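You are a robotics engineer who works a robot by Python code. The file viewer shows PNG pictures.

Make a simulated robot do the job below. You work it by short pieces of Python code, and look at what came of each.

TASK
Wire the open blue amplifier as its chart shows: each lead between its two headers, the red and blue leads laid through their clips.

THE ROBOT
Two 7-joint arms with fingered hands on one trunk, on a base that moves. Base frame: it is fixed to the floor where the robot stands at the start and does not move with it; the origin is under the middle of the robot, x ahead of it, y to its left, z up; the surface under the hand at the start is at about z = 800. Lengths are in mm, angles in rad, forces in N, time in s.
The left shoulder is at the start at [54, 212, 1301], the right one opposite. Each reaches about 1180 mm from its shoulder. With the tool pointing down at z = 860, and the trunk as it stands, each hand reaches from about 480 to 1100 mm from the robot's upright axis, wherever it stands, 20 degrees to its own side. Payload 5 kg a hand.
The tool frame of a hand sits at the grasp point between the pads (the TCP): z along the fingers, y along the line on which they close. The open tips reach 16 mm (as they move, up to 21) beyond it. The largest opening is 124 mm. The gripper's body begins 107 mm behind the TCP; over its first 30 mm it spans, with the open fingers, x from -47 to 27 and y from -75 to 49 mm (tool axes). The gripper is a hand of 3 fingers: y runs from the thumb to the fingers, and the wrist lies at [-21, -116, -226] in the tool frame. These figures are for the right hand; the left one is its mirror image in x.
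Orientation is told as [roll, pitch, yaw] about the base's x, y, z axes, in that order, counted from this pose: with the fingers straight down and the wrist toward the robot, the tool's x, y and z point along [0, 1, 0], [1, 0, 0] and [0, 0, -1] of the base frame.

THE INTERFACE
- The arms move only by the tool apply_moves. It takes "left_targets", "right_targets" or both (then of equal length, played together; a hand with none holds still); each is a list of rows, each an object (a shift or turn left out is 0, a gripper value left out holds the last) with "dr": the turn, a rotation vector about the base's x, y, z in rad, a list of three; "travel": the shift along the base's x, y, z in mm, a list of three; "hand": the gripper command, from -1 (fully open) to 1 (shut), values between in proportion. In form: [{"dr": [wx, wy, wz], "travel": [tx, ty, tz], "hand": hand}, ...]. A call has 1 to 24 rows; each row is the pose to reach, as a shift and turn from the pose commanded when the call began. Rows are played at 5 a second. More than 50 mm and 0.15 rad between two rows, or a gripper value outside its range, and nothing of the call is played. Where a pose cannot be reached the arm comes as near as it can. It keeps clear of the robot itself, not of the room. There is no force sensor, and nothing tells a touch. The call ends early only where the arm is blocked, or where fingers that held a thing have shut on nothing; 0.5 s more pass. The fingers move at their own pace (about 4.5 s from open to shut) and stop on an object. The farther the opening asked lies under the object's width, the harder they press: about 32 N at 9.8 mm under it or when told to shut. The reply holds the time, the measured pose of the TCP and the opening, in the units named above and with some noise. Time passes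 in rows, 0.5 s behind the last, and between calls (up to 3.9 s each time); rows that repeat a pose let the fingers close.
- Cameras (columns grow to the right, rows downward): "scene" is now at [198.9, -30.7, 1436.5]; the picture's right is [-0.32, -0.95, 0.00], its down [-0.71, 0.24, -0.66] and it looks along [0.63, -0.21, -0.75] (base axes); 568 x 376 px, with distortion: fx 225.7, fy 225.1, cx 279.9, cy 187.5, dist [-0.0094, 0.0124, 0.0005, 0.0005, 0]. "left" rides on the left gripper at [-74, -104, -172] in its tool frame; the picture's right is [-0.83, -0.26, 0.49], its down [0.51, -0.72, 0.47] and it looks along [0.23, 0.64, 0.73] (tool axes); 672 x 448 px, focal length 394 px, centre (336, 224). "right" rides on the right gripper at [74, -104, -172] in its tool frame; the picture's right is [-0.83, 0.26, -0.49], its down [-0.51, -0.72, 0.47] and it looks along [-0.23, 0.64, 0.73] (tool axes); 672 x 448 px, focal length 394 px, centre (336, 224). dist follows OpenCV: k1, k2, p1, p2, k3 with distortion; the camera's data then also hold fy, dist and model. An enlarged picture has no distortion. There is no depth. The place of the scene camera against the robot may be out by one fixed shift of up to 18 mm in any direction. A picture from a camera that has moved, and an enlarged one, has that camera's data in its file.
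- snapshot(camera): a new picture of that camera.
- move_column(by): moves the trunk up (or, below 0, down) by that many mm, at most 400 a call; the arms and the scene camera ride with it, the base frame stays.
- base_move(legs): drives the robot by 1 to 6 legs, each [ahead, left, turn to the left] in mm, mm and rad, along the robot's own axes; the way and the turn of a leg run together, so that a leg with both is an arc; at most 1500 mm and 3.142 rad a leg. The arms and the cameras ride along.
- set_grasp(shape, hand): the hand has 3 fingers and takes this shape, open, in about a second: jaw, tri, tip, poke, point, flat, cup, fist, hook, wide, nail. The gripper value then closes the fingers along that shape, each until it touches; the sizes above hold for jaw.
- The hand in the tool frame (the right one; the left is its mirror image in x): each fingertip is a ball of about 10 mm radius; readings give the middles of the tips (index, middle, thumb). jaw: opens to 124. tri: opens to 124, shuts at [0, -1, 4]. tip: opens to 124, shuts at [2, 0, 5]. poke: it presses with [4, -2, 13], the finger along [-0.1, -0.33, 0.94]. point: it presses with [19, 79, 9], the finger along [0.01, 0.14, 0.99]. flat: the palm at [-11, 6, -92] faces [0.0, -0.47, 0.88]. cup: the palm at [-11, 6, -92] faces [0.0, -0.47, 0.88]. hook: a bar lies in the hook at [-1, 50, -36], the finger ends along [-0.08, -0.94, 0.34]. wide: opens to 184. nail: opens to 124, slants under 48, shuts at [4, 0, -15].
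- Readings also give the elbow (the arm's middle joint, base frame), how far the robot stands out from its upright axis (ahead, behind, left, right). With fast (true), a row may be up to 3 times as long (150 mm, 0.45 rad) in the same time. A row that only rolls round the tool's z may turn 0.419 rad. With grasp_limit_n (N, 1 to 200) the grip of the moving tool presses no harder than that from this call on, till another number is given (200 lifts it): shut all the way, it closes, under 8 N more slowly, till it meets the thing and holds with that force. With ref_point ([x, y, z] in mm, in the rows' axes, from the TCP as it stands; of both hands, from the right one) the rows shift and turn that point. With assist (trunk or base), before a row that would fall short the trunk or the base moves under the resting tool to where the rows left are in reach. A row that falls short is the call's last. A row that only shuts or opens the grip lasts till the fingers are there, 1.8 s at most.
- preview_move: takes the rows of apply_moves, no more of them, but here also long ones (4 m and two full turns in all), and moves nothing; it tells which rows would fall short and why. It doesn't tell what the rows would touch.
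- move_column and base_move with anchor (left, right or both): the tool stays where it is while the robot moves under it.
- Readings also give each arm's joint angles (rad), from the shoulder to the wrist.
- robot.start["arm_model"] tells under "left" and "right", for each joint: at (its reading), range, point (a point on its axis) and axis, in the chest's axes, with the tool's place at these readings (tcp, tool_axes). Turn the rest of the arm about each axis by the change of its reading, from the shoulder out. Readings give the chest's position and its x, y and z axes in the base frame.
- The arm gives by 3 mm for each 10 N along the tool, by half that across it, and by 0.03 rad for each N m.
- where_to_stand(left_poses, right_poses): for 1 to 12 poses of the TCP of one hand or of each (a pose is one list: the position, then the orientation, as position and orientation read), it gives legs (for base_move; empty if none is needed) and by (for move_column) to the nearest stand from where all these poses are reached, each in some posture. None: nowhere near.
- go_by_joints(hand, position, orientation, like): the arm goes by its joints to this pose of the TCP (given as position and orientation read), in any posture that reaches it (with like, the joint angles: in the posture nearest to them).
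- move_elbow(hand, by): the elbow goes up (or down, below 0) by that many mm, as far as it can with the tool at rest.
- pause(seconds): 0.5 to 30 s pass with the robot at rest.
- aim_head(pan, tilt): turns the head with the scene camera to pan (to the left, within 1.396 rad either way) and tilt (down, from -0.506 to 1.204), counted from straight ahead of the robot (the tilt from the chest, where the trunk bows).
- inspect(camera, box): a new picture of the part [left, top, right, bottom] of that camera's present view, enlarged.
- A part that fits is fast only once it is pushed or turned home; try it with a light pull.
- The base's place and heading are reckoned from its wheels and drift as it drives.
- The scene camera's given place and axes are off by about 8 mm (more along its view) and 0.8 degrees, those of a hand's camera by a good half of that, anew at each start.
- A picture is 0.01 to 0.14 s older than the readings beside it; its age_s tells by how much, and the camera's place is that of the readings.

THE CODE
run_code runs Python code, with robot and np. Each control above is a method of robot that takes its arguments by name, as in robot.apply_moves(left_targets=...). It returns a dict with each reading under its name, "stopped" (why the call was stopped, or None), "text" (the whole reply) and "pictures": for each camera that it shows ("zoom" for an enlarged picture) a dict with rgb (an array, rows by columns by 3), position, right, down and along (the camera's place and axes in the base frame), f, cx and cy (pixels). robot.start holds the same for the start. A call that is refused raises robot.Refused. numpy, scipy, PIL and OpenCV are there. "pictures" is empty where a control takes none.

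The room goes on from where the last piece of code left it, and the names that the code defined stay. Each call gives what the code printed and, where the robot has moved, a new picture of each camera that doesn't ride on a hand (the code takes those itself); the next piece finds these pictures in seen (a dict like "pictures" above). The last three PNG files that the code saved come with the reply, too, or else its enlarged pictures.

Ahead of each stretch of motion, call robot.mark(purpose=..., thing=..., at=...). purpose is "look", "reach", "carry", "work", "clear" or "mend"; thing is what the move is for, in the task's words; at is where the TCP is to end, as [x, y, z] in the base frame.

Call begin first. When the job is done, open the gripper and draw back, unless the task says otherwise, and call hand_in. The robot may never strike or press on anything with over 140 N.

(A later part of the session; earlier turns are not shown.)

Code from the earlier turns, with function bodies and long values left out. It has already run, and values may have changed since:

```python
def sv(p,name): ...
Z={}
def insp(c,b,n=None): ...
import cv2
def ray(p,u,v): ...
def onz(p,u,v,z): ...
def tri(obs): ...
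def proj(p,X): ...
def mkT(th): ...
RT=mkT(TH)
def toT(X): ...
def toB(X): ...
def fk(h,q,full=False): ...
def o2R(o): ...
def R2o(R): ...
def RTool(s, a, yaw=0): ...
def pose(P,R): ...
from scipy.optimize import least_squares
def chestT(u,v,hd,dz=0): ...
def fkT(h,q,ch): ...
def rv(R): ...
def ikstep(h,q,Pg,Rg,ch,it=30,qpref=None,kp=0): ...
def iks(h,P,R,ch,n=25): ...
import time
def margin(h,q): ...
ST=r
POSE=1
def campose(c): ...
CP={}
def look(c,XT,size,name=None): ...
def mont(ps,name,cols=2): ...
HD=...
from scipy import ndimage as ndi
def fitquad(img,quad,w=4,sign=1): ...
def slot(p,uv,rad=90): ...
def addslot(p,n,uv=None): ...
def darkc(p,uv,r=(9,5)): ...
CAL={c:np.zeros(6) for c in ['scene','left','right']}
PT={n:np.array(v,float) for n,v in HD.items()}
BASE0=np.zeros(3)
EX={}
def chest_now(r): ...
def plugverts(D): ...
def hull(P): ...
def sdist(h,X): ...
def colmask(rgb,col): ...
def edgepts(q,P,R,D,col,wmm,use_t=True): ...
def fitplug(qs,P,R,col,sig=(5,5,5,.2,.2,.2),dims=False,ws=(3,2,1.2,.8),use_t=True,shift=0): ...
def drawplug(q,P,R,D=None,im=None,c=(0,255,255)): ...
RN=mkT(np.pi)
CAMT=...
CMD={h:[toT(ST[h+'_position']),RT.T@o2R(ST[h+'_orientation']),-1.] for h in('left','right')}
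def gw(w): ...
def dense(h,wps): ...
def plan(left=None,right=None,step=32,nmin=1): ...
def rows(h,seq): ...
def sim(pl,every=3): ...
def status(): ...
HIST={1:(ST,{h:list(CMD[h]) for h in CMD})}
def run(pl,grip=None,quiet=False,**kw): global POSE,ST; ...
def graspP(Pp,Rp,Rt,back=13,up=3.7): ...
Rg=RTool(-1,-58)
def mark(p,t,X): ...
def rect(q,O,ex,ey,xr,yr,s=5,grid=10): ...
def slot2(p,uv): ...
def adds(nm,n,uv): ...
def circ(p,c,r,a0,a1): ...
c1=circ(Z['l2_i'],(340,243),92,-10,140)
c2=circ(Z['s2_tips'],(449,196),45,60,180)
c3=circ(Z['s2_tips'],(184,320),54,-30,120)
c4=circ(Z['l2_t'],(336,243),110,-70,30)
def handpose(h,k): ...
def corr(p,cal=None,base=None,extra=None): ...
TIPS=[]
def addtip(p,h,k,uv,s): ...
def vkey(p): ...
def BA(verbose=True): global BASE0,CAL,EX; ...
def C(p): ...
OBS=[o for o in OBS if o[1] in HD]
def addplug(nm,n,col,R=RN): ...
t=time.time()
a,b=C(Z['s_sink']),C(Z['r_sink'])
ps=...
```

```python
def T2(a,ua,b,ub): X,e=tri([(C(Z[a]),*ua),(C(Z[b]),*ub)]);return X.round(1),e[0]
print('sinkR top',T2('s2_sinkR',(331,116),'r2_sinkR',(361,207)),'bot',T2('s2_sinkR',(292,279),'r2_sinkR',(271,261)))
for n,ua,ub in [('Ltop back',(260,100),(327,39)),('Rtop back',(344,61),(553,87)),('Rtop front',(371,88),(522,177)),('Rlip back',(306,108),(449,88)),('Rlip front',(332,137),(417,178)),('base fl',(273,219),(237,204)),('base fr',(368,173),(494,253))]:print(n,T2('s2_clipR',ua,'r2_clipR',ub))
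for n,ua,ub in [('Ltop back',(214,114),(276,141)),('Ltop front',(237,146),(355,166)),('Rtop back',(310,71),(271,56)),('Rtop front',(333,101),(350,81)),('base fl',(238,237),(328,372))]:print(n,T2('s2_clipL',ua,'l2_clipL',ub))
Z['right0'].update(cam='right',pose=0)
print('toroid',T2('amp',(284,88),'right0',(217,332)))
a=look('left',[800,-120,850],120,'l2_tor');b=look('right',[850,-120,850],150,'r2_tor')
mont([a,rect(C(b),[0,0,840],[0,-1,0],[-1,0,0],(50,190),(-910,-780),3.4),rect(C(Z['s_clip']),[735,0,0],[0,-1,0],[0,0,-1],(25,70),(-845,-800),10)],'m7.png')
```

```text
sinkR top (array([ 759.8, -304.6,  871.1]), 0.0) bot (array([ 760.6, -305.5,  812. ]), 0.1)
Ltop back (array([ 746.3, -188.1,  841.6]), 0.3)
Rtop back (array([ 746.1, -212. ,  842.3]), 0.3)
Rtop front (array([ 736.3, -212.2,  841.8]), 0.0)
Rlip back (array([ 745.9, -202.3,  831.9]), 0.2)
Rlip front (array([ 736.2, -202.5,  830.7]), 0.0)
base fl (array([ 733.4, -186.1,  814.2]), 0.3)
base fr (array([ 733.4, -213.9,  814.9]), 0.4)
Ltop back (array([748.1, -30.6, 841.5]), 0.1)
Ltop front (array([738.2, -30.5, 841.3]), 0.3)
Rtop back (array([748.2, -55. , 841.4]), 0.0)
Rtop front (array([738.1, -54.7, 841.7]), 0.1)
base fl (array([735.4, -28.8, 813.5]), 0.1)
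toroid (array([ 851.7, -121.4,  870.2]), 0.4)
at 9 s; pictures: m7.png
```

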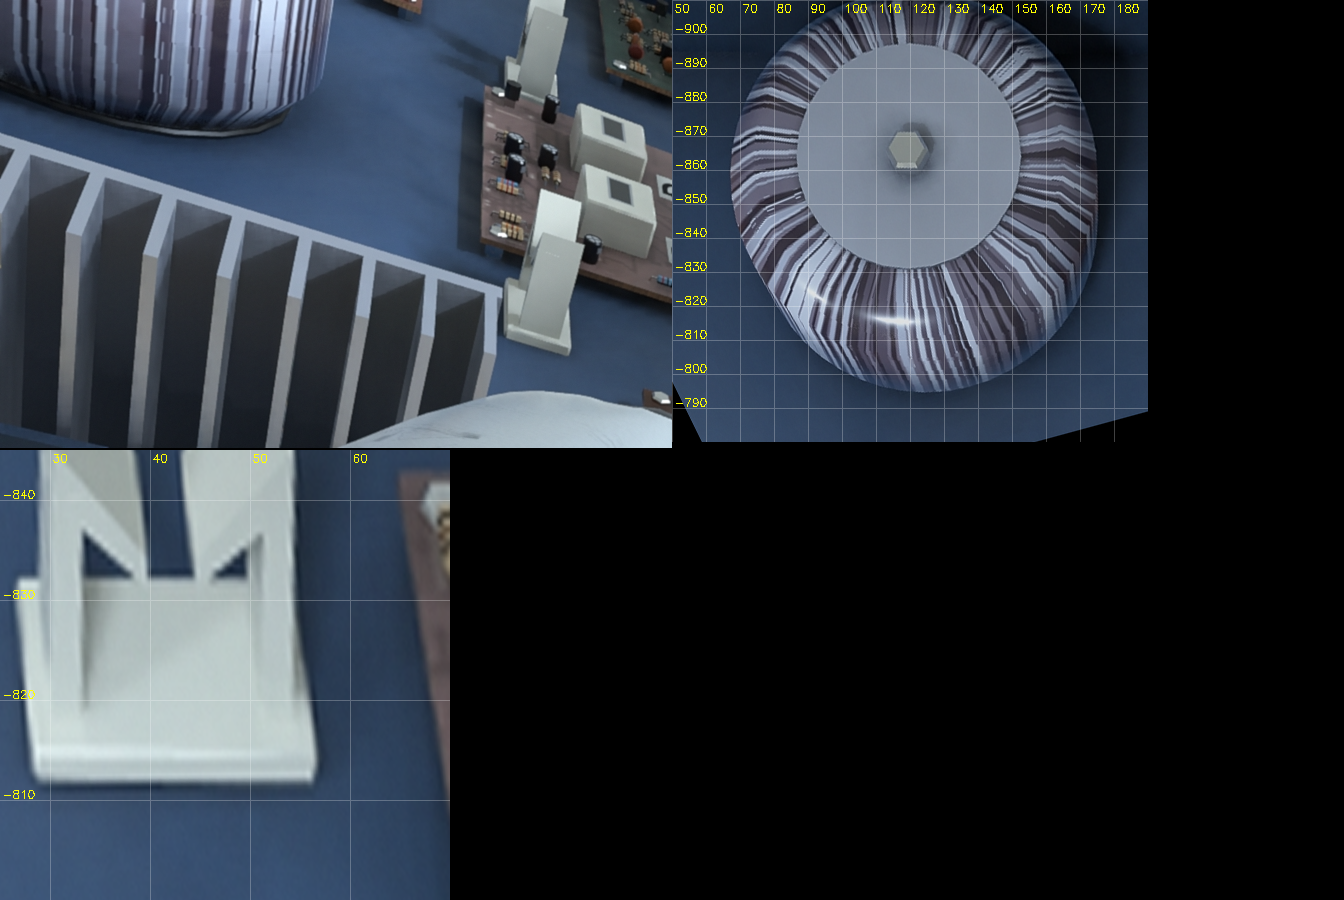

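```python
CLIP=dict(L=np.array([743.1,-42.7,831]),R=np.array([741.2,-200.1,831]));AY=-0.0083
def graspP(Pp,Rp,Rt,back=14,up=3.7): return Pp-back*Rp[:,0]+[0,0,up]-Rt@[0,0,4.0]
G=graspP(PT['P_rn'],RN,Rg);print(G)
run(plan(left=[(G+[0,0,5],Rg)],step=14))
a=look('left',PT['P_rn']+[8,0,0],60,'l3_rn');b=look('scene',PT['P_rn']+[12,0,0],70,'s3_rn')
mont([drawplug(C(a),PT['P_rn'],RN),drawplug(C(b),PT['P_rn'],RN)],'m8.png')
```

```text
[676.53  257.136 813.35 ]
left P [677.1 257.4 817.3] err [ 0.6  0.2 -1. ] [ 0.  1. -1.] w 34.7 q [ 0.93  0.45 -0.64  1.31  1.79 -1.77 -0.44] el [509. 617. 944.] j6 [880. 373. 920.] tips [-0.9, 26.3, 4.8] [-0.1, -27.6, 3.6]
right P [ 735.1 -268.7 1120.9] err [-0.3 -0.2  0.2] [0. 0. 0.] w 119.0 q [ 1.07  0.32  0.26  1.89  0.32 -2.01 -0.14] el [ 403. -151.  978.] j6 [ 618. -265. 1348.] tips [1.1, 66.3, 4.5] [0.3, -73.2, 2.6]
t 10.1 chest [ 154.  284. 1309.] POSE 3
at 10 s; pictures: scene, m8.png
```

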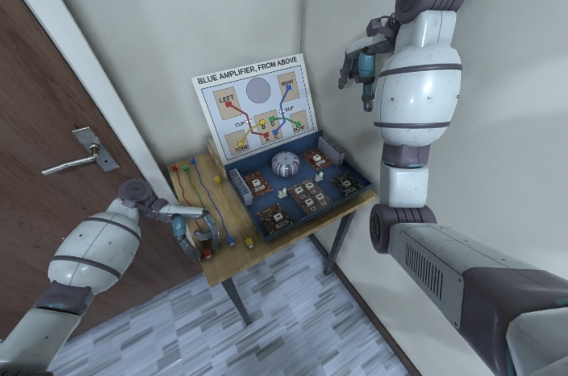

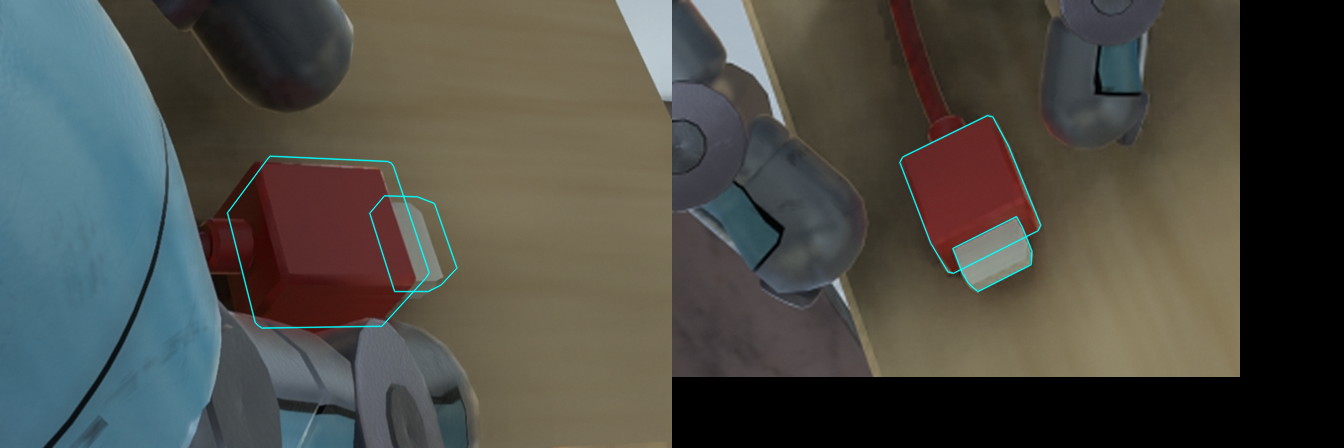

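```python
def colmask(rgb,col):
    hsv=cv2.cvtColor(cv2.GaussianBlur(rgb,(0,0),0.8),cv2.COLOR_RGB2HSV).astype(float);H,S,V=hsv[...,0]*2,hsv[...,1]/255,hsv[...,2]/255
    if col=='red':m=((H<18)|(H>338))&(S>.42)&(V>.1)
    if col=='green':m=(H>80)&(H<170)&(S>.38)&(V>.1)
    if col=='blue':m=(H>214)&(H<245)&(S>.5)&(V>.2)
    if col=='yellow':m=(H>38)&(H<62)&(S>.62)&(V>.2)
    if col=='white':m=(S<.25)&(V>.3)
    return m
q=C(Z['l3_rn']);P,R2,_,im=fitplug([q],PT['P_rn']+[1,0,-1],RN,'red',sig=(3,3,2,.002,.002,.02),ws=(2,1.2,.8,.6));OBS.append((Z['l3_rn'],'P_rn',*proj(q,P),.25));print(R2[:,0])
for n in['A','B','C','D']:
    p=look('left',PT[n],50,'l3_'+n)
    if p is not None: adds('l3_'+n,n,proj(C(p),PT[n]))
c1=circ(Z['s3_rn'],(415,101),44,60,180);addtip(Z['s3_rn'],'left',0,c1[0][:2],.7)
BA();mont(im+[c1[1]],'m9.png')
Ph,Rh=handpose('left',3);print(Ph,EX[('left',3)])
```

```text
fit n [78, 40] rms 0.74 P [661.07 257.78 806.54] D  
[-1.     0.019 -0.   ]
l3_A A [347.386 237.817] 1934
l3_B B [345.046  39.209] 2095
l3_C C [350.473 127.632] 1835
l3_D D [400.836 372.982] 59204
[414.747 102.286  45.505]
cost 33.00793944500579 62 [-1.702 -0.242  2.759]
scene [  3.1   4.7   7.5   2.6 -11.2   4.6] [1.8 1.5 2.4 1.9 2.4 1.9]
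left [-0.7 -1.4  0.8 -0.1 -1.5 -3.2] [0.6 0.5 1.  1.6 2.4 1.6]
right [ 0.7  0.9 -0.5 -2.8 -1.9 -1.5] [2.2 1.9 1.6 3.6 3.6 2.9]
A [662.6 -98.5 829.6] [0.9 1.4 0.7]
B [723.2 -99.  829.6] [1.  1.4 0.7]
C [ 662.3 -143.   829.6] [1.  1.6 0.8]
D [ 722.8 -143.4  829.6] [1.1 1.5 0.8]
ECHO [ 661.5 -262.   829.6] [1.2 2.1 0.8]
LEFT [835.1  14.3 829.5] [1.1 1.  0.8]
P_gn [757.4 215.9 806.3] [0.6 0.4 0.7]
P_rn [660.4 257.1 806.2] [0.5 0.4 0.7]
RIGHT [ 833.  -258.1  829.6] [1.5 2.  0.8]
TONE [663.4  20.6 829.6] [0.7 0.9 0.7]
[676.982 257.359 817.819] [ 0.174 -0.235  0.054  0.154  0.108 -0.03 ]
at 10 s; pictures: m9.png
```

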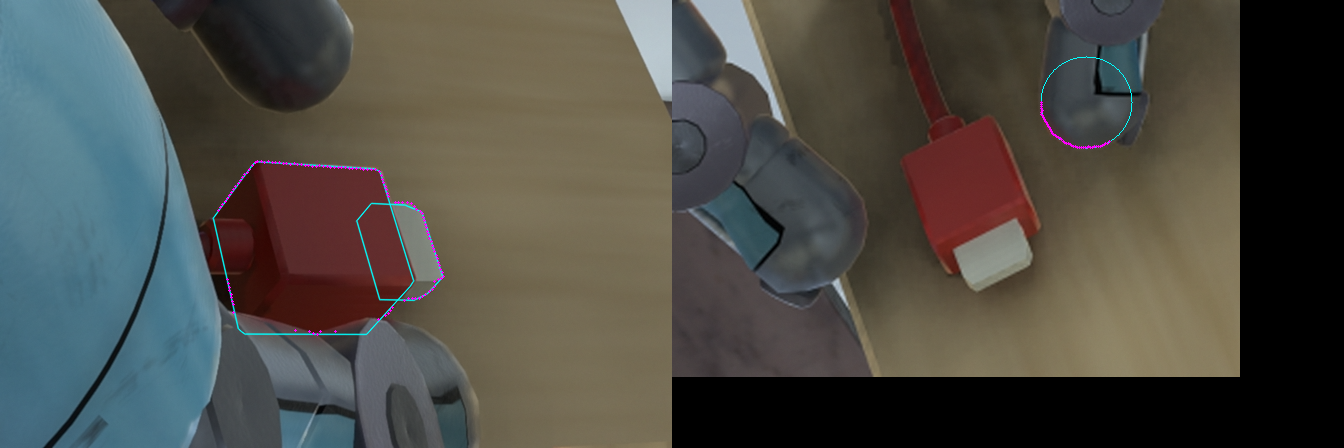

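```python
def grip(h,g,n=1,**kw):
    return run({h:[(CMD[h][0],CMD[h][1])]*n},grip={h:g},**kw)
run(plan(left=[([677.9,257.0,812.2],Rg)]),quiet=True)
grip('left',1.0,2)
a=look('left',PT['P_rn']+[8,0,0],60,'l5_rn');b=look('scene',PT['P_rn']+[12,0,0],70,'s5_rn')
P,R2,_,im=fitplug([C(a),C(b)],PT['P_rn'],RN,'red',sig=(3,3,3,.1,.1,.1),ws=(2.5,1.5,.8,.6),shift=.4);print(R2)
mont(im,'m1.png')
```

```text
left P [677.5 256.2 813. ] err [-0.4 -0.8  0.8] [ 1.  1. -2.] w 9.2 q [ 0.94  0.44 -0.64  1.3   1.78 -1.77 -0.45] el [513. 612. 945.] j6 [880. 373. 914.] tips [-4.3, 6.6, 3.8] [1.2, -23.2, 3.7]
right P [ 735.8 -267.8 1122.2] err [0.4 0.7 1.5] [0. 0. 0.] w 119.0 q [ 1.07  0.32  0.26  1.89  0.32 -2.01 -0.14] el [ 407. -150.  974.] j6 [ 617. -265. 1348.] tips [1.1, 66.3, 4.5] [0.3, -73.2, 2.6]
t 13.0 chest [ 153.  284. 1308.] POSE 5
fit n [11, 7, 3, 18] rms 0.73 P [660.18 258.2  808.79] D  [ 0.2  0.4  0.3 -0.4]
[[-0.988 -0.107 -0.112]
 [ 0.093 -0.988  0.122]
 [-0.123  0.11   0.986]]
at 13 s; pictures: scene, m1.png
```

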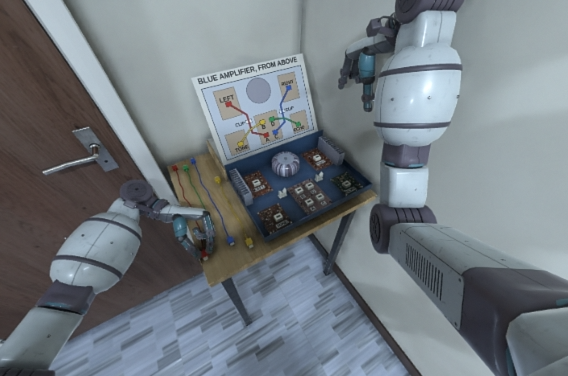

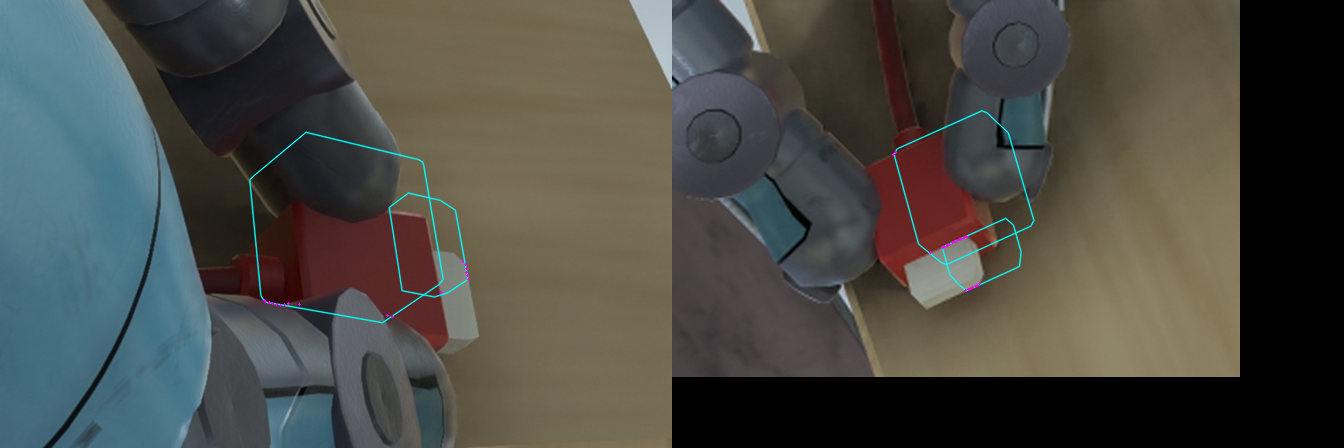

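```python
P,R2,_,im=fitplug([C(a),C(b)],PT['P_rn']+[-1,8,0],RN,'red',sig=(3,3,3,.1,.1,.1),ws=(2.5,1.5,.8,.6),shift=.4);print(R2)
c=look('scene',PT['P_rn']+[50,0,30],180,'s5_h');d=look('left',PT['P_rn']+[8,8,0],40,'l5_rn2')
mont(im+[c,d],'m2.png');print(ST['text'])
```

```text
fit n [42, 39, 43, 88] rms 0.75 P [661.08 266.11 807.94] D  [ 0.5  0.1 -0.4 -0.4]
[[-0.995 -0.1    0.007]
 [ 0.101 -0.989  0.11 ]
 [-0.004  0.11   0.994]]
t: 13.0
left_position: [724.1, 17.8, 813.0]
left_orientation: [-1.013, 0.001, -1.91]
left_width: 9.2
left_shape: tip
left_fingertips: [[-4.3, 6.6, 3.8], [12.8, -3.9, -67.2], [1.2, -23.2, 3.7]]
left_joint angles: [0.935, 0.442, -0.642, 1.295, 1.782, -1.77, -0.454]
left_elbow: [686.3, 407.9, 944.8]
right_position: [605.9, -496.0, 1122.2]
right_orientation: [-0.001, -0.001, -0.546]
right_width: 119.0
right_shape: tip
right_fingertips: [[1.1, 66.3, 4.5], [-13.0, -4.1, -56.7], [0.3, -73.2, 2.6]]
right_joint angles: [1.066, 0.318, 0.255, 1.894, 0.325, -2.007, -0.141]
right_elbow: [334.2, -276.0, 973.7]
left joints allow a turn about the tool's z of: [0.873, -3.491]
trunk travel left (down, up): [-489.0, 74.0]
robot x, y, heading: [205.2, 238.4, -0.544]
stands out: [799.0, 260.0, 491.0, 507.0]
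chest position: [238.5, 217.1, 1308.1]
chest axes: [[0.7968, -0.4852, -0.3602], [0.52, 0.8542, -0.0002], [0.3078, -0.1871, 0.9329]]
head pan, tilt: [-0.323, 0.848]
at 13 s; pictures: m2.png
```

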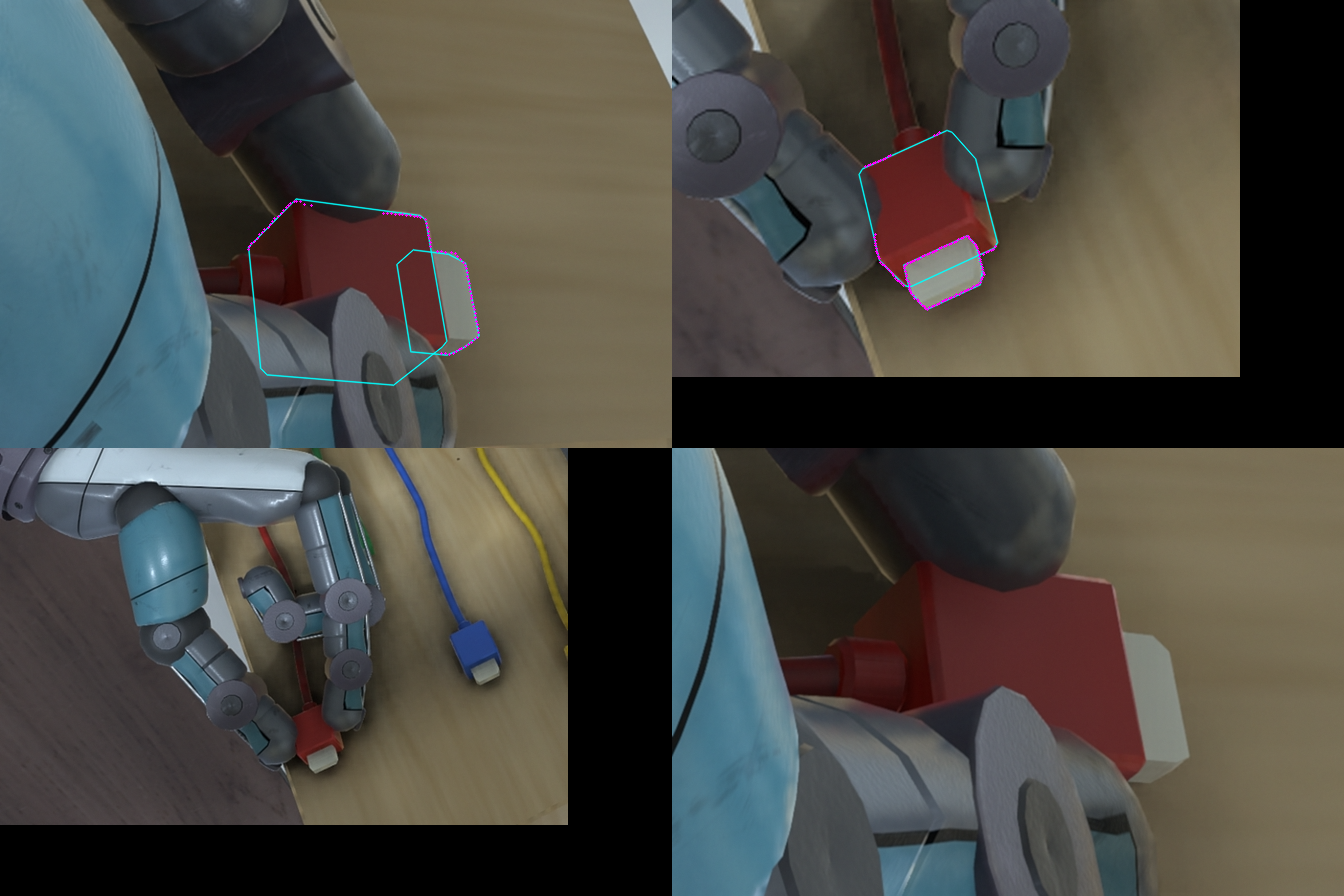

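```python
Ph,Rh=handpose('left',POSE);INH={'left':((P-Ph)@Rh,Rh.T@R2)};print(INH)
RgR=RTool(1,48)
pl=plan(left=[([668,252,832],None),([520,247,862],RTool(-1,-52))],right=[([790,-20,1030],RTool(1,30,-45)),([890,225,910],RgR)]);sim(pl,2)
q=C(Z['s1_leads']);print(onz(q,178,90,813),onz(q,155,85,799),onz(q,257,376,799),onz(q,210,90,813),onz(q,232,70,813),onz(q,303,124,813))
```

```text
{'left': (array([-4.662, -9.416, 16.788]), array([[-0.523, -0.146, -0.84 ],
       [-0.098,  0.989, -0.111],
       [ 0.846,  0.025, -0.532]]))}
left 20
  1 ok [673. 254. 824.] [ 0.93  0.45 -0.64  1.33  1.79 -1.76 -0.43] el [508. 616. 944.] j6 [876. 370. 925.] cam [780. 358. 978.]
  3 ok [664. 251. 835.] [ 0.92  0.46 -0.63  1.38  1.79 -1.75 -0.39] el [504. 623. 942.] j6 [866. 367. 937.] cam [770. 355. 989.]
  5 ok [652. 250. 841.] [ 0.9   0.47 -0.63  1.44  1.79 -1.74 -0.37] el [497. 631. 940.] j6 [852. 366. 946.] cam [755. 354. 997.]
  7 ok [638. 249. 847.] [ 0.88  0.49 -0.62  1.5   1.79 -1.72 -0.34] el [489. 639. 937.] j6 [837. 365. 955.] cam [ 739.  353. 1004.]
  9 ok [622. 249. 852.] [ 0.85  0.5  -0.62  1.57  1.78 -1.7  -0.32] el [480. 648. 934.] j6 [819. 364. 962.] cam [ 721.  353. 1010.]
  11 ok [604. 248. 856.] [ 0.82  0.52 -0.62  1.63  1.77 -1.68 -0.29] el [470. 657. 931.] j6 [800. 364. 969.] cam [ 701.  352. 1015.]
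  13 ok [583. 247. 859.] [ 0.79  0.54 -0.61  1.7   1.76 -1.66 -0.27] el [458. 667. 928.] j6 [778. 363. 974.] cam [ 679.  351. 1020.]
  15 ok [561. 247. 861.] [ 0.76  0.55 -0.61  1.77  1.75 -1.63 -0.25] el [446. 677. 925.] j6 [754. 363. 979.] cam [ 654.  351. 1023.]
  17 ok [536. 247. 862.] [ 0.72  0.57 -0.61  1.84  1.73 -1.61 -0.22] el [432. 687. 922.] j6 [728. 363. 982.] cam [ 627.  351. 1025.]
  19 ok [520. 247. 862.] [ 0.69  0.58 -0.62  1.88  1.72 -1.59 -0.21] el [423. 693. 921.] j6 [711. 363. 984.] cam [ 610.  351. 1026.]
right 20
  1 ok [ 739. -240. 1112.] [ 1.03  0.31  0.22  1.94  0.36 -1.97 -0.21] el [ 395. -139.  964.] j6 [ 616. -237. 1335.] cam [ 638. -146. 1276.]
  3 ok [ 747. -191. 1096.] [ 0.97  0.29  0.14  2.01  0.41 -1.92 -0.32] el [ 381. -126.  945.] j6 [ 617. -189. 1315.] cam [ 623. -103. 1247.]
  5 ok [ 758. -141. 1078.] [ 0.93  0.28  0.06  2.05  0.44 -1.85 -0.43] el [ 367. -115.  930.] j6 [ 621. -143. 1293.] cam [ 613.  -64. 1216.]
  7 ok [ 771.  -90. 1058.] [ 0.89  0.27 -0.04  2.08  0.47 -1.77 -0.55] el [ 356. -107.  919.] j6 [ 628.  -96. 1269.] cam [ 608.  -29. 1184.]
  9 ok [ 785.  -37. 1037.] [ 0.87  0.27 -0.15  2.08  0.48 -1.69 -0.68] el [ 349. -100.  912.] j6 [ 638.  -50. 1244.] cam [ 609.    3. 1152.]
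  11 ok [ 801.   17. 1014.] [ 0.84  0.26 -0.24  2.07  0.52 -1.57 -0.8 ] el [340. -89. 902.] j6 [ 646.  -13. 1213.] cam [ 614.   29. 1117.]
  13 ok [822.  73. 988.] [ 0.82  0.24 -0.31  2.02  0.57 -1.44 -0.95] el [334. -76. 894.] j6 [ 661.   19. 1178.] cam [ 628.   53. 1078.]
  15 ok [846. 130. 960.] [ 0.81  0.22 -0.39  1.94  0.63 -1.3  -1.11] el [336. -64. 891.] j6 [ 684.   53. 1140.] cam [ 653.   77. 1037.]
  17 ok [873. 189. 929.] [ 0.84  0.19 -0.48  1.82  0.72 -1.18 -1.31] el [348. -51. 893.] j6 [ 715.   87. 1101.] cam [688. 104. 995.]
  19 ok [890. 225. 910.] [ 0.86  0.17 -0.53  1.74  0.78 -1.11 -1.44] el [361. -41. 897.] j6 [ 737.  109. 1077.] cam [713. 121. 970.]
every row is in reach
left fingertips at the last pose, as now bent (base frame): [[565.0, 56.0, 863.0], [631.0, 44.0, 894.0], [579.0, 84.0, 859.0]]
right fingertips at the last pose, as now bent (base frame): [[939.0, -19.0, 907.0], [881.0, -74.0, 958.0], [892.0, -150.0, 909.0]]
[1085.933  252.605  813.   ] [1130.714  278.85   799.   ] [648.921 282.953 799.   ] [1063.465  215.084  813.   ] [1088.34   177.795  813.   ] [937.43  128.355 813.   ]
at 13 s; pictures: scene
```

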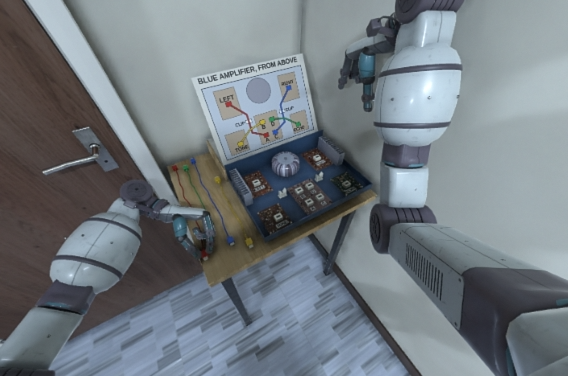

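```python
mark('reach','far plug of the red lead',[930,255,812])
run(pl,grip=dict(right=gw(34)))
Ph,Rh=handpose('left',POSE);Pp=Ph+Rh@INH['left'][0];Rp=Rh@INH['left'][1]
a=look('left',Pp,60);b=look('scene',Pp,70)
P,R2,_,im=fitplug([C(a),C(b)],Pp,Rp,'red',sig=(3,3,3,.1,.1,.1),ws=(2.5,1.5,.8,.6),shift=.6);print((P-Ph)@Rh,Rh.T@R2)
c=look('scene',[930,255,806],100,'s6_rf');d=look('right',[930,255,806],90,'r6_rf')
mont(im+[c,d,CP[('right',POSE)],look('scene',[750,220,830],450)],'m1.png')
```

```text
left P [520.7 245.7 863.1] err [ 0.7 -1.3  1.1] [-0.  6.  1.] w 8.0 q [ 0.7   0.59 -0.62  1.88  1.73 -1.58 -0.21] el [424. 696. 922.] j6 [712. 363. 984.] tips [-4.1, 7.0, 4.9] [-0.8, -23.0, 2.6]
right P [888.8 227.2 910.7] err [-1.2  2.2  0.7] [-2. -2. -1.] w 34.4 q [ 0.89  0.21 -0.58  1.74  0.8  -1.08 -1.39] el [365. -62. 907.] j6 [ 735.  112. 1079.] tips [0.1, 24.9, 4.9] [0.7, -27.1, 2.8]
t 17.5 chest [ 154.  284. 1308.] POSE 6
fit n [23, 35, 44, 73] rms 0.87 P [502.31 253.72 855.04] D  [ 0.3  0.1 -0.  -0.2]
[-4.882 -7.474 19.131] [[-0.46   0.013 -0.888]
 [-0.065  0.997  0.048]
 [ 0.886  0.08  -0.458]]
at 18 s; pictures: scene, m1.png
```

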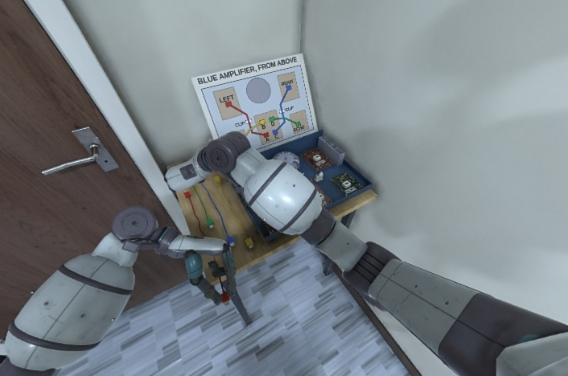

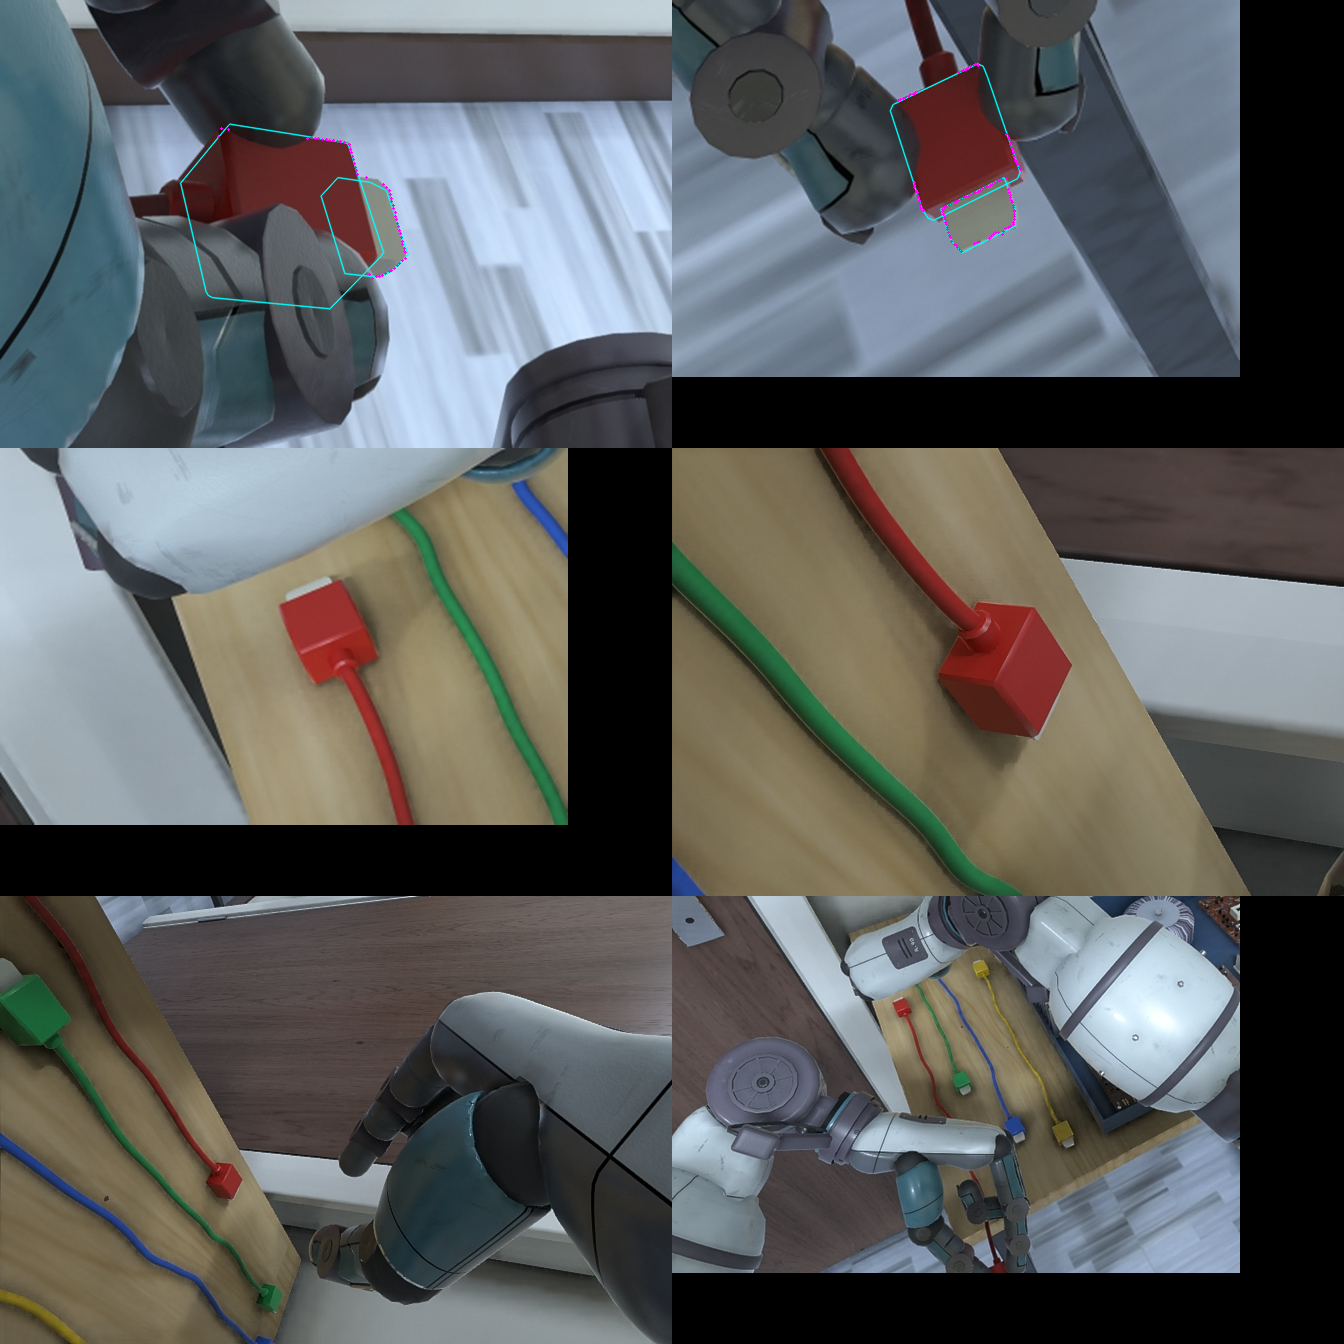

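```python
print(tri([(C(c),320,170),(C(d),353,215)]))
X=onz(C(c),320,170,813.2);print(X)
PT['P_rf']=np.array([X[0]+10,X[1],806.2])
P,Rf,_,im=fitplug([C(c),C(d)],PT['P_rf'],np.eye(3),'red',sig=(3,3,1,.002,.002,.1),ws=(3,2,1.2,.8,.6),shift=2);print(Rf[:,0])
Ph,Rh=handpose('right',POSE);e=look('right',Ph+Rh@ST['right_fingertips'][0],45,'r6_i');print(proj(C(e),Ph+Rh@ST['right_fingertips'][0]))
f=look('right',PT['P_gn']+[8,0,0],55,'r6_gn')
mont(im+[e,drawplug(C(f),PT['P_gn'],RN)],'m2.png')
```

```text
(array([919.364, 247.908, 817.348]), [1.0, 1.0])
[924.911 247.86  813.2  ]
fit n [98, 31, 113, 22] rms 0.71 P [936.01 248.79 806.29] D  [-1.   0.1 -2.4  1.6]
[ 1.     0.03  -0.004]
[348.365 210.232]
at 18 s; pictures: m2.png
```

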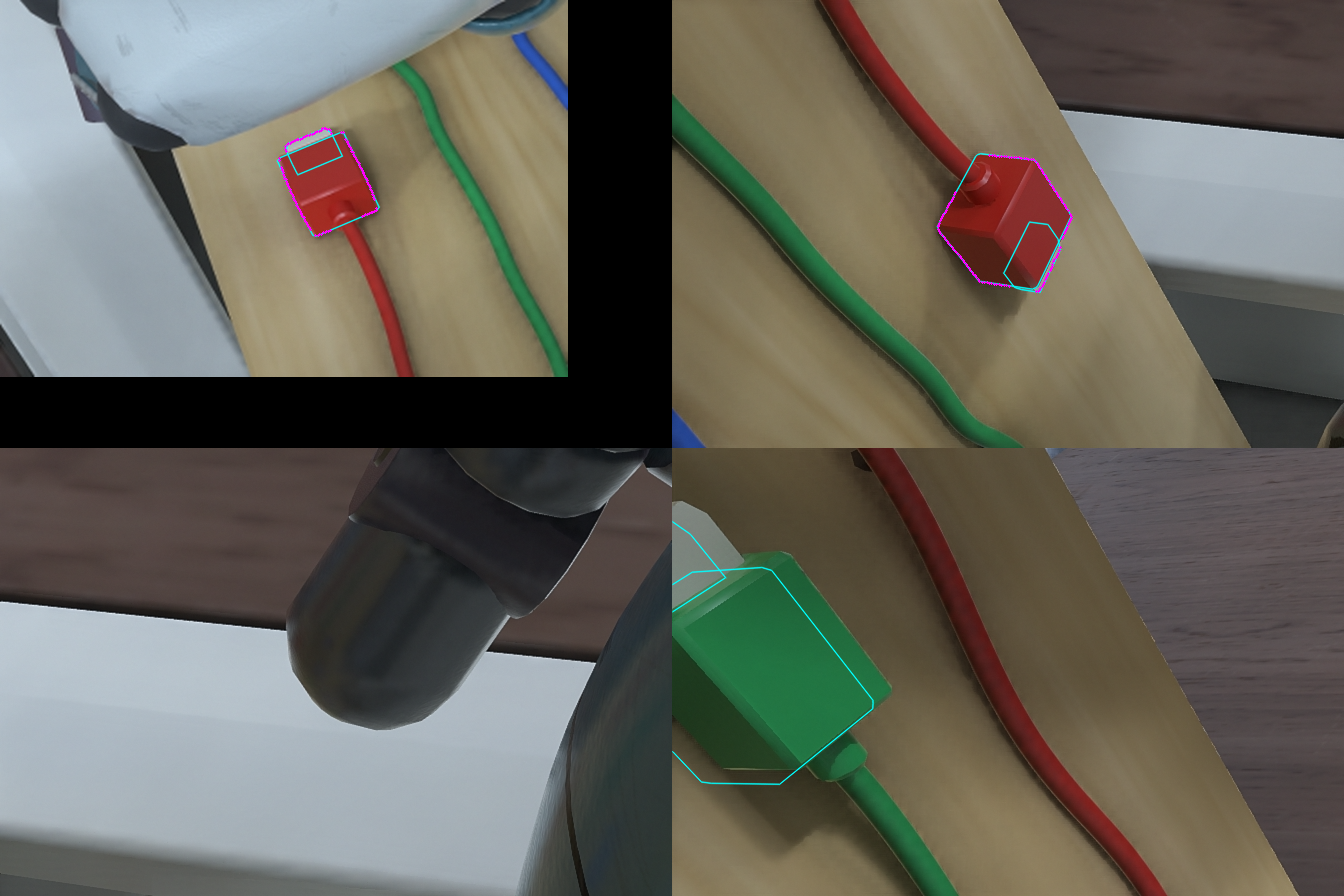

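```python
c1=circ(e,(378,190),91,35,200);addtip(e,'right',0,c1[0][:2],.2)
def addplug(nm,n,col,R=RN,d=(0,0,0)):
    q=C(Z[nm]);P,R2,_,im=fitplug([q],PT[n]+d,R,col,sig=(3,3,1.5,.002,.002,.02),ws=(3,2,1.2,.8,.6));OBS.append((Z[nm],n,*proj(q,P),.25));return im[0]
PT['P_rf']=P
ims=[addplug('s6_rf','P_rf','red',Rf)];BA(False)
ims+=[addplug('r6_rf','P_rf','red',Rf),addplug('r6_gn','P_gn','green')];BA()
RgR=RTool(1,48,np.degrees(np.arctan2(Rf[1,0],Rf[0,0])))
G=graspP(PT['P_rf'],Rf,RgR,back=12);print(G)
sim(plan(right=[(G+[-8,-3,35],RgR),(G+[0,0,6],RgR)],step=20))
mont(ims,'m3.png',3)
```

```text
[380.002 188.39   92.634]
fit n [100, 30] rms 0.76 P [935.91 247.87 806.  ] D  
cost 37.14929728201888 64 [-0.66  -0.391  2.928]
fit n [114, 22] rms 0.61 P [936.48 248.76 805.34] D  
fit n [97, 41] rms 0.56 P [757.53 215.7  806.41] D  
cost 38.64871316765176 68 [-0.422 -0.43   2.938]
scene [  1.6   5.4  10.6   1.9 -10.3   6.6] [1.6 1.4 1.2 1.8 2.2 1.5]
left [-1.3 -1.5  1.7 -1.3  0.9 -2.4] [0.5 0.4 0.9 1.5 2.  1.5]
right [-2.   3.   0.2 -3.2 -3.3  2.3] [0.6 0.8 0.7 3.1 2.4 1.6]
A [661.7 -96.4 830. ] [0.7 0.6 0.7]
B [722. -97. 830.] [0.8 0.6 0.7]
C [ 661.3 -140.6  829.9] [0.8 0.7 0.7]
D [ 721.5 -141.1  830. ] [0.8 0.7 0.7]
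ECHO [ 660.2 -258.8  830. ] [1.  0.9 0.7]
LEFT [833.5  15.4 829.9] [0.8 0.5 0.7]
P_gn [757.  216.  806.5] [0.5 0.4 0.6]
P_rf [934.3 247.5 806.5] [0.8 0.6 0.6]
P_rn [660.6 257.2 806.4] [0.4 0.3 0.6]
RIGHT [ 830.6 -255.3  829.9] [1.1 0.8 0.7]
TONE [662.8  22.  830. ] [0.6 0.5 0.6]
[919.333 247.053 812.897]
right 5
  2 ok [910. 243. 852.] [ 0.88  0.18 -0.62  1.6   0.84 -0.97 -1.51] el [367. -45. 902.] j6 [ 760.  123. 1019.] cam [736. 134. 912.]
  4 ok [919. 247. 819.] [ 0.88  0.17 -0.63  1.52  0.86 -0.92 -1.57] el [367. -37. 900.] j6 [770. 127. 986.] cam [745. 138. 879.]
every row is in reach
right fingertips at the last pose, as now bent (base frame): [[960.0, -47.0, 815.0], [916.0, -64.0, 867.0], [943.0, -98.0, 818.0]]
at 18 s; pictures: scene
```

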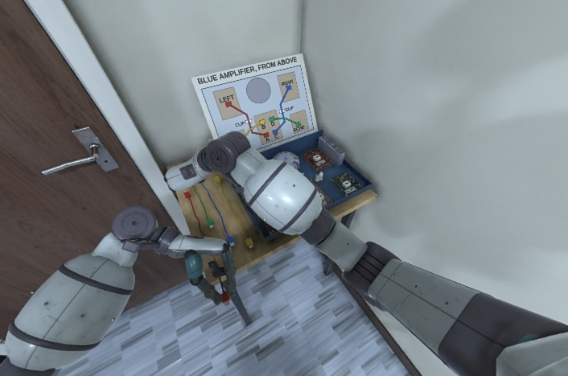

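```python
G=G+[0,4.5,0]
run(plan(right=[(G+[-8,-3,35],RgR),(G+[0,0,5],RgR)],step=20))
a=look('right',PT['P_rf']-[10,0,0],60,'r7_rf');b=look('scene',PT['P_rf']-[10,0,0],80,'s7_rf')
im=addplug('r7_rf','P_rf','red',Rf);BA(False);print(PT['P_rf'],handpose('right',POSE)[0],CMD['right'][0],EX[('right',POSE)])
mont([im,drawplug(C(b),PT['P_rf'],Rf)],'m1.png')
```

```text
left P [520.6 245.9 862.9] err [ 0.6 -1.1  0.9] [-5. -2.  2.] w 8.0 q [ 0.7   0.59 -0.62  1.88  1.73 -1.58 -0.21] el [424. 696. 922.] j6 [710. 363. 985.] tips [-4.1, 7.0, 4.9] [-0.8, -23.0, 2.6]
right P [920.8 251.2 819.1] err [ 1.5 -0.3  1.2] [-3.  2. -4.] w 34.4 q [ 0.94  0.23 -0.75  1.52  0.89 -0.84 -1.47] el [381. -67. 919.] j6 [771. 132. 987.] tips [0.1, 24.9, 4.9] [0.7, -27.1, 2.8]
t 19.4 chest [ 154.  284. 1308.] POSE 7
fit n [63, 0] rms 0.72 P [934.26 247.14 807.53] D  
cost 40.05980771222843 70 [-0.35  -0.375  2.864]
[934.238 247.421 806.782] [920.16  251.363 818.782] [919.333 251.553 817.897] [-0.449 -0.253  0.054  0.163 -0.274  0.068]
at 19 s; pictures: scene, m1.png
```

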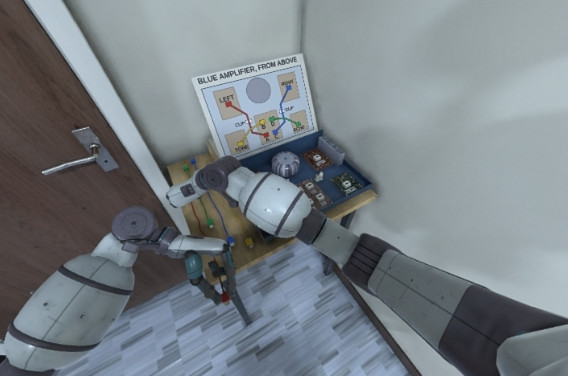

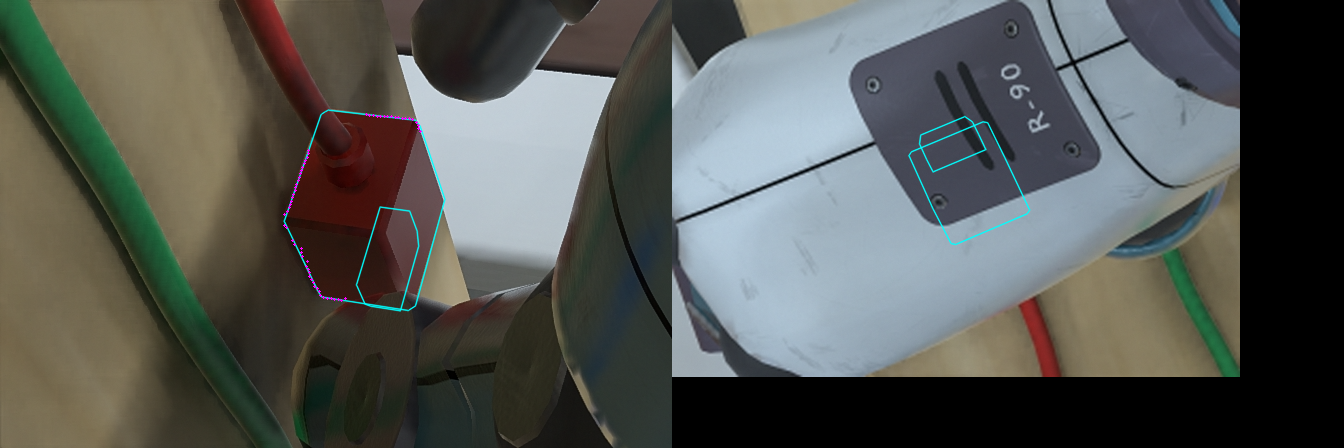

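```python
run(plan(right=[(CMD['right'][0]+[-0.5,0,-5.5],None)]),quiet=True)
grip('right',1.0,2)
a=look('right',PT['P_rf']-[10,0,0],50,'r9_rf')
def tipsW(h):
    P,R=handpose(h,POSE);return [P+R@ST[h+'_fingertips'][k] for k in(0,2)]
print(tipsW('right'))
mont([a,drawplug(C(a),PT['P_rf']-[0,3,0],Rf)],'m1.png')
```

```text
left P [520.4 245.9 863. ] err [ 0.4 -1.1  1. ] [-5. -2.  2.] w 7.8 q [ 0.7   0.59 -0.62  1.88  1.73 -1.58 -0.21] el [424. 696. 922.] j6 [710. 363. 985.] tips [-4.1, 7.0, 4.9] [-0.8, -23.0, 2.6]
right P [919.3 253.  817.3] err [0.5 1.5 4.9] [ 2. -2. -2.] w 10.7 q [ 0.94  0.23 -0.75  1.52  0.89 -0.83 -1.48] el [380. -71. 916.] j6 [769. 133. 983.] tips [2.8, 13.9, 4.7] [-0.8, -17.7, 3.1]
t 21.8 chest [ 154.  284. 1308.] POSE 9
[array([920.587, 266.973, 812.106]), array([922.689, 235.412, 815.791])]
at 22 s; pictures: scene, m1.png
```

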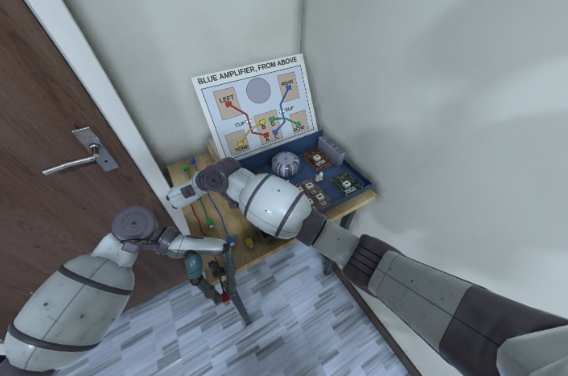

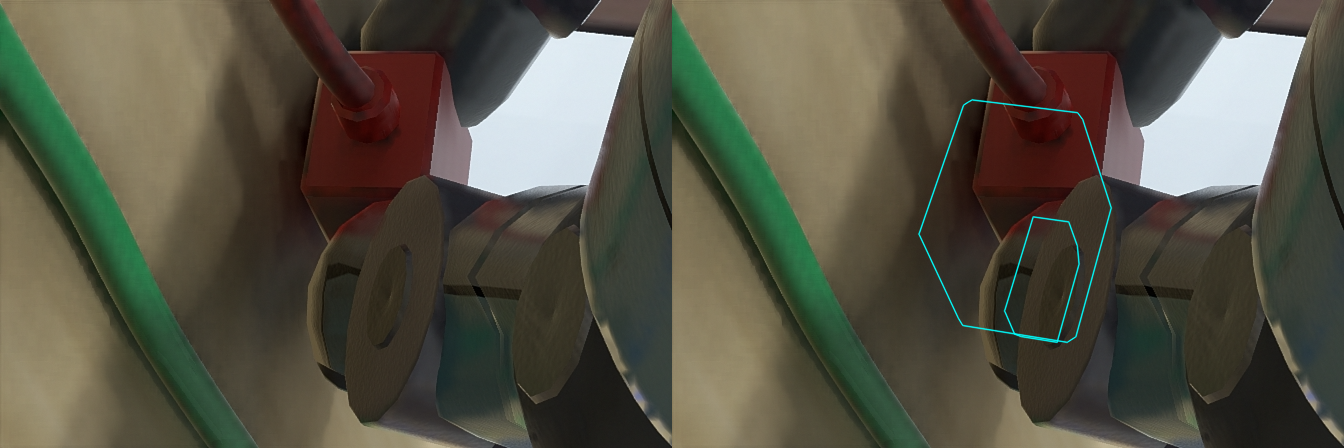

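```python
print(toT(HIST[8][0]['right_position'])-HIST[8][1]['right'][0],HIST[8][0]['right_fingertips'],ST['right_fingertips'])
p=CP[('right',POSE)];Ph,Rh=handpose('right',POSE);print(toT(p['position'])-Rh@CAMT['right'][0],Ph)
def pnp(obs,P0,R0_,sig=(3,3,3,.15,.15,.15)):
    def res(x):
        R=cv2.Rodrigues(x[3:])[0]@R0_;return np.r_[np.concatenate([(proj(q,P0+x[:3]+R@np.array(m,float))-uv)/2 for q,m,uv in obs]),x/sig]
    s=least_squares(res,np.zeros(6));print('pnp res',s.fun[:-6].round(1));return P0+s.x[:3],cv2.Rodrigues(s.x[3:])[0]@R0_
q=C(a)
P,R2=pnp([(q,(-19.6,8.7,-6.7),(333,52)),(q,(-19.6,8.7,6.7),(442,54)),(q,(-19.6,-8.7,-6.7),(302,189)),(q,(-.4,8.7,6.7),(472,138))],PT['P_rf']+[0,3,3],Rf)
print(P,R2,[(t-P)@R2 for t in tipsW('right')])
P,R2,_,im=fitplug([q],P,R2,'red',sig=(1,1,1,.05,.05,.05),ws=(1,.6),use_t=False);print(R2,[(t-P)@R2 for t in tipsW('right')])
mont(im+[p,look('scene',[750,130,870],160)],'m2.png')
```

```text
[ 2.187 -0.277  2.903] [[0.1, 24.9, 4.9], [-13.0, -4.1, -56.7], [0.7, -27.1, 2.8]] [[2.8, 13.9, 4.7], [-13.8, -3.7, -65.9], [-0.8, -17.7, 3.1]]
[920.669 253.547 816.808] [919.349 253.022 817.3  ]
pnp res [-1.5 -0.4  1.   0.3  0.1 -0.1  0.4  0.2]
[935.777 254.229 809.1  ] [[ 0.995 -0.097 -0.002]
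 [ 0.097  0.991  0.095]
 [-0.007 -0.095  0.995]] [array([-13.899,  13.821,   4.238]), array([-14.902, -18.   ,   4.907])]
fit n [40, 0] rms 0.57 P [935.23 254.28 808.9 ] D  
[[ 0.993 -0.117 -0.001]
 [ 0.116  0.988  0.1  ]
 [-0.011 -0.1    0.995]] [array([-13.105,  13.935,   4.477]), array([-14.728, -17.865,   4.982])]
at 22 s; pictures: m2.png
```

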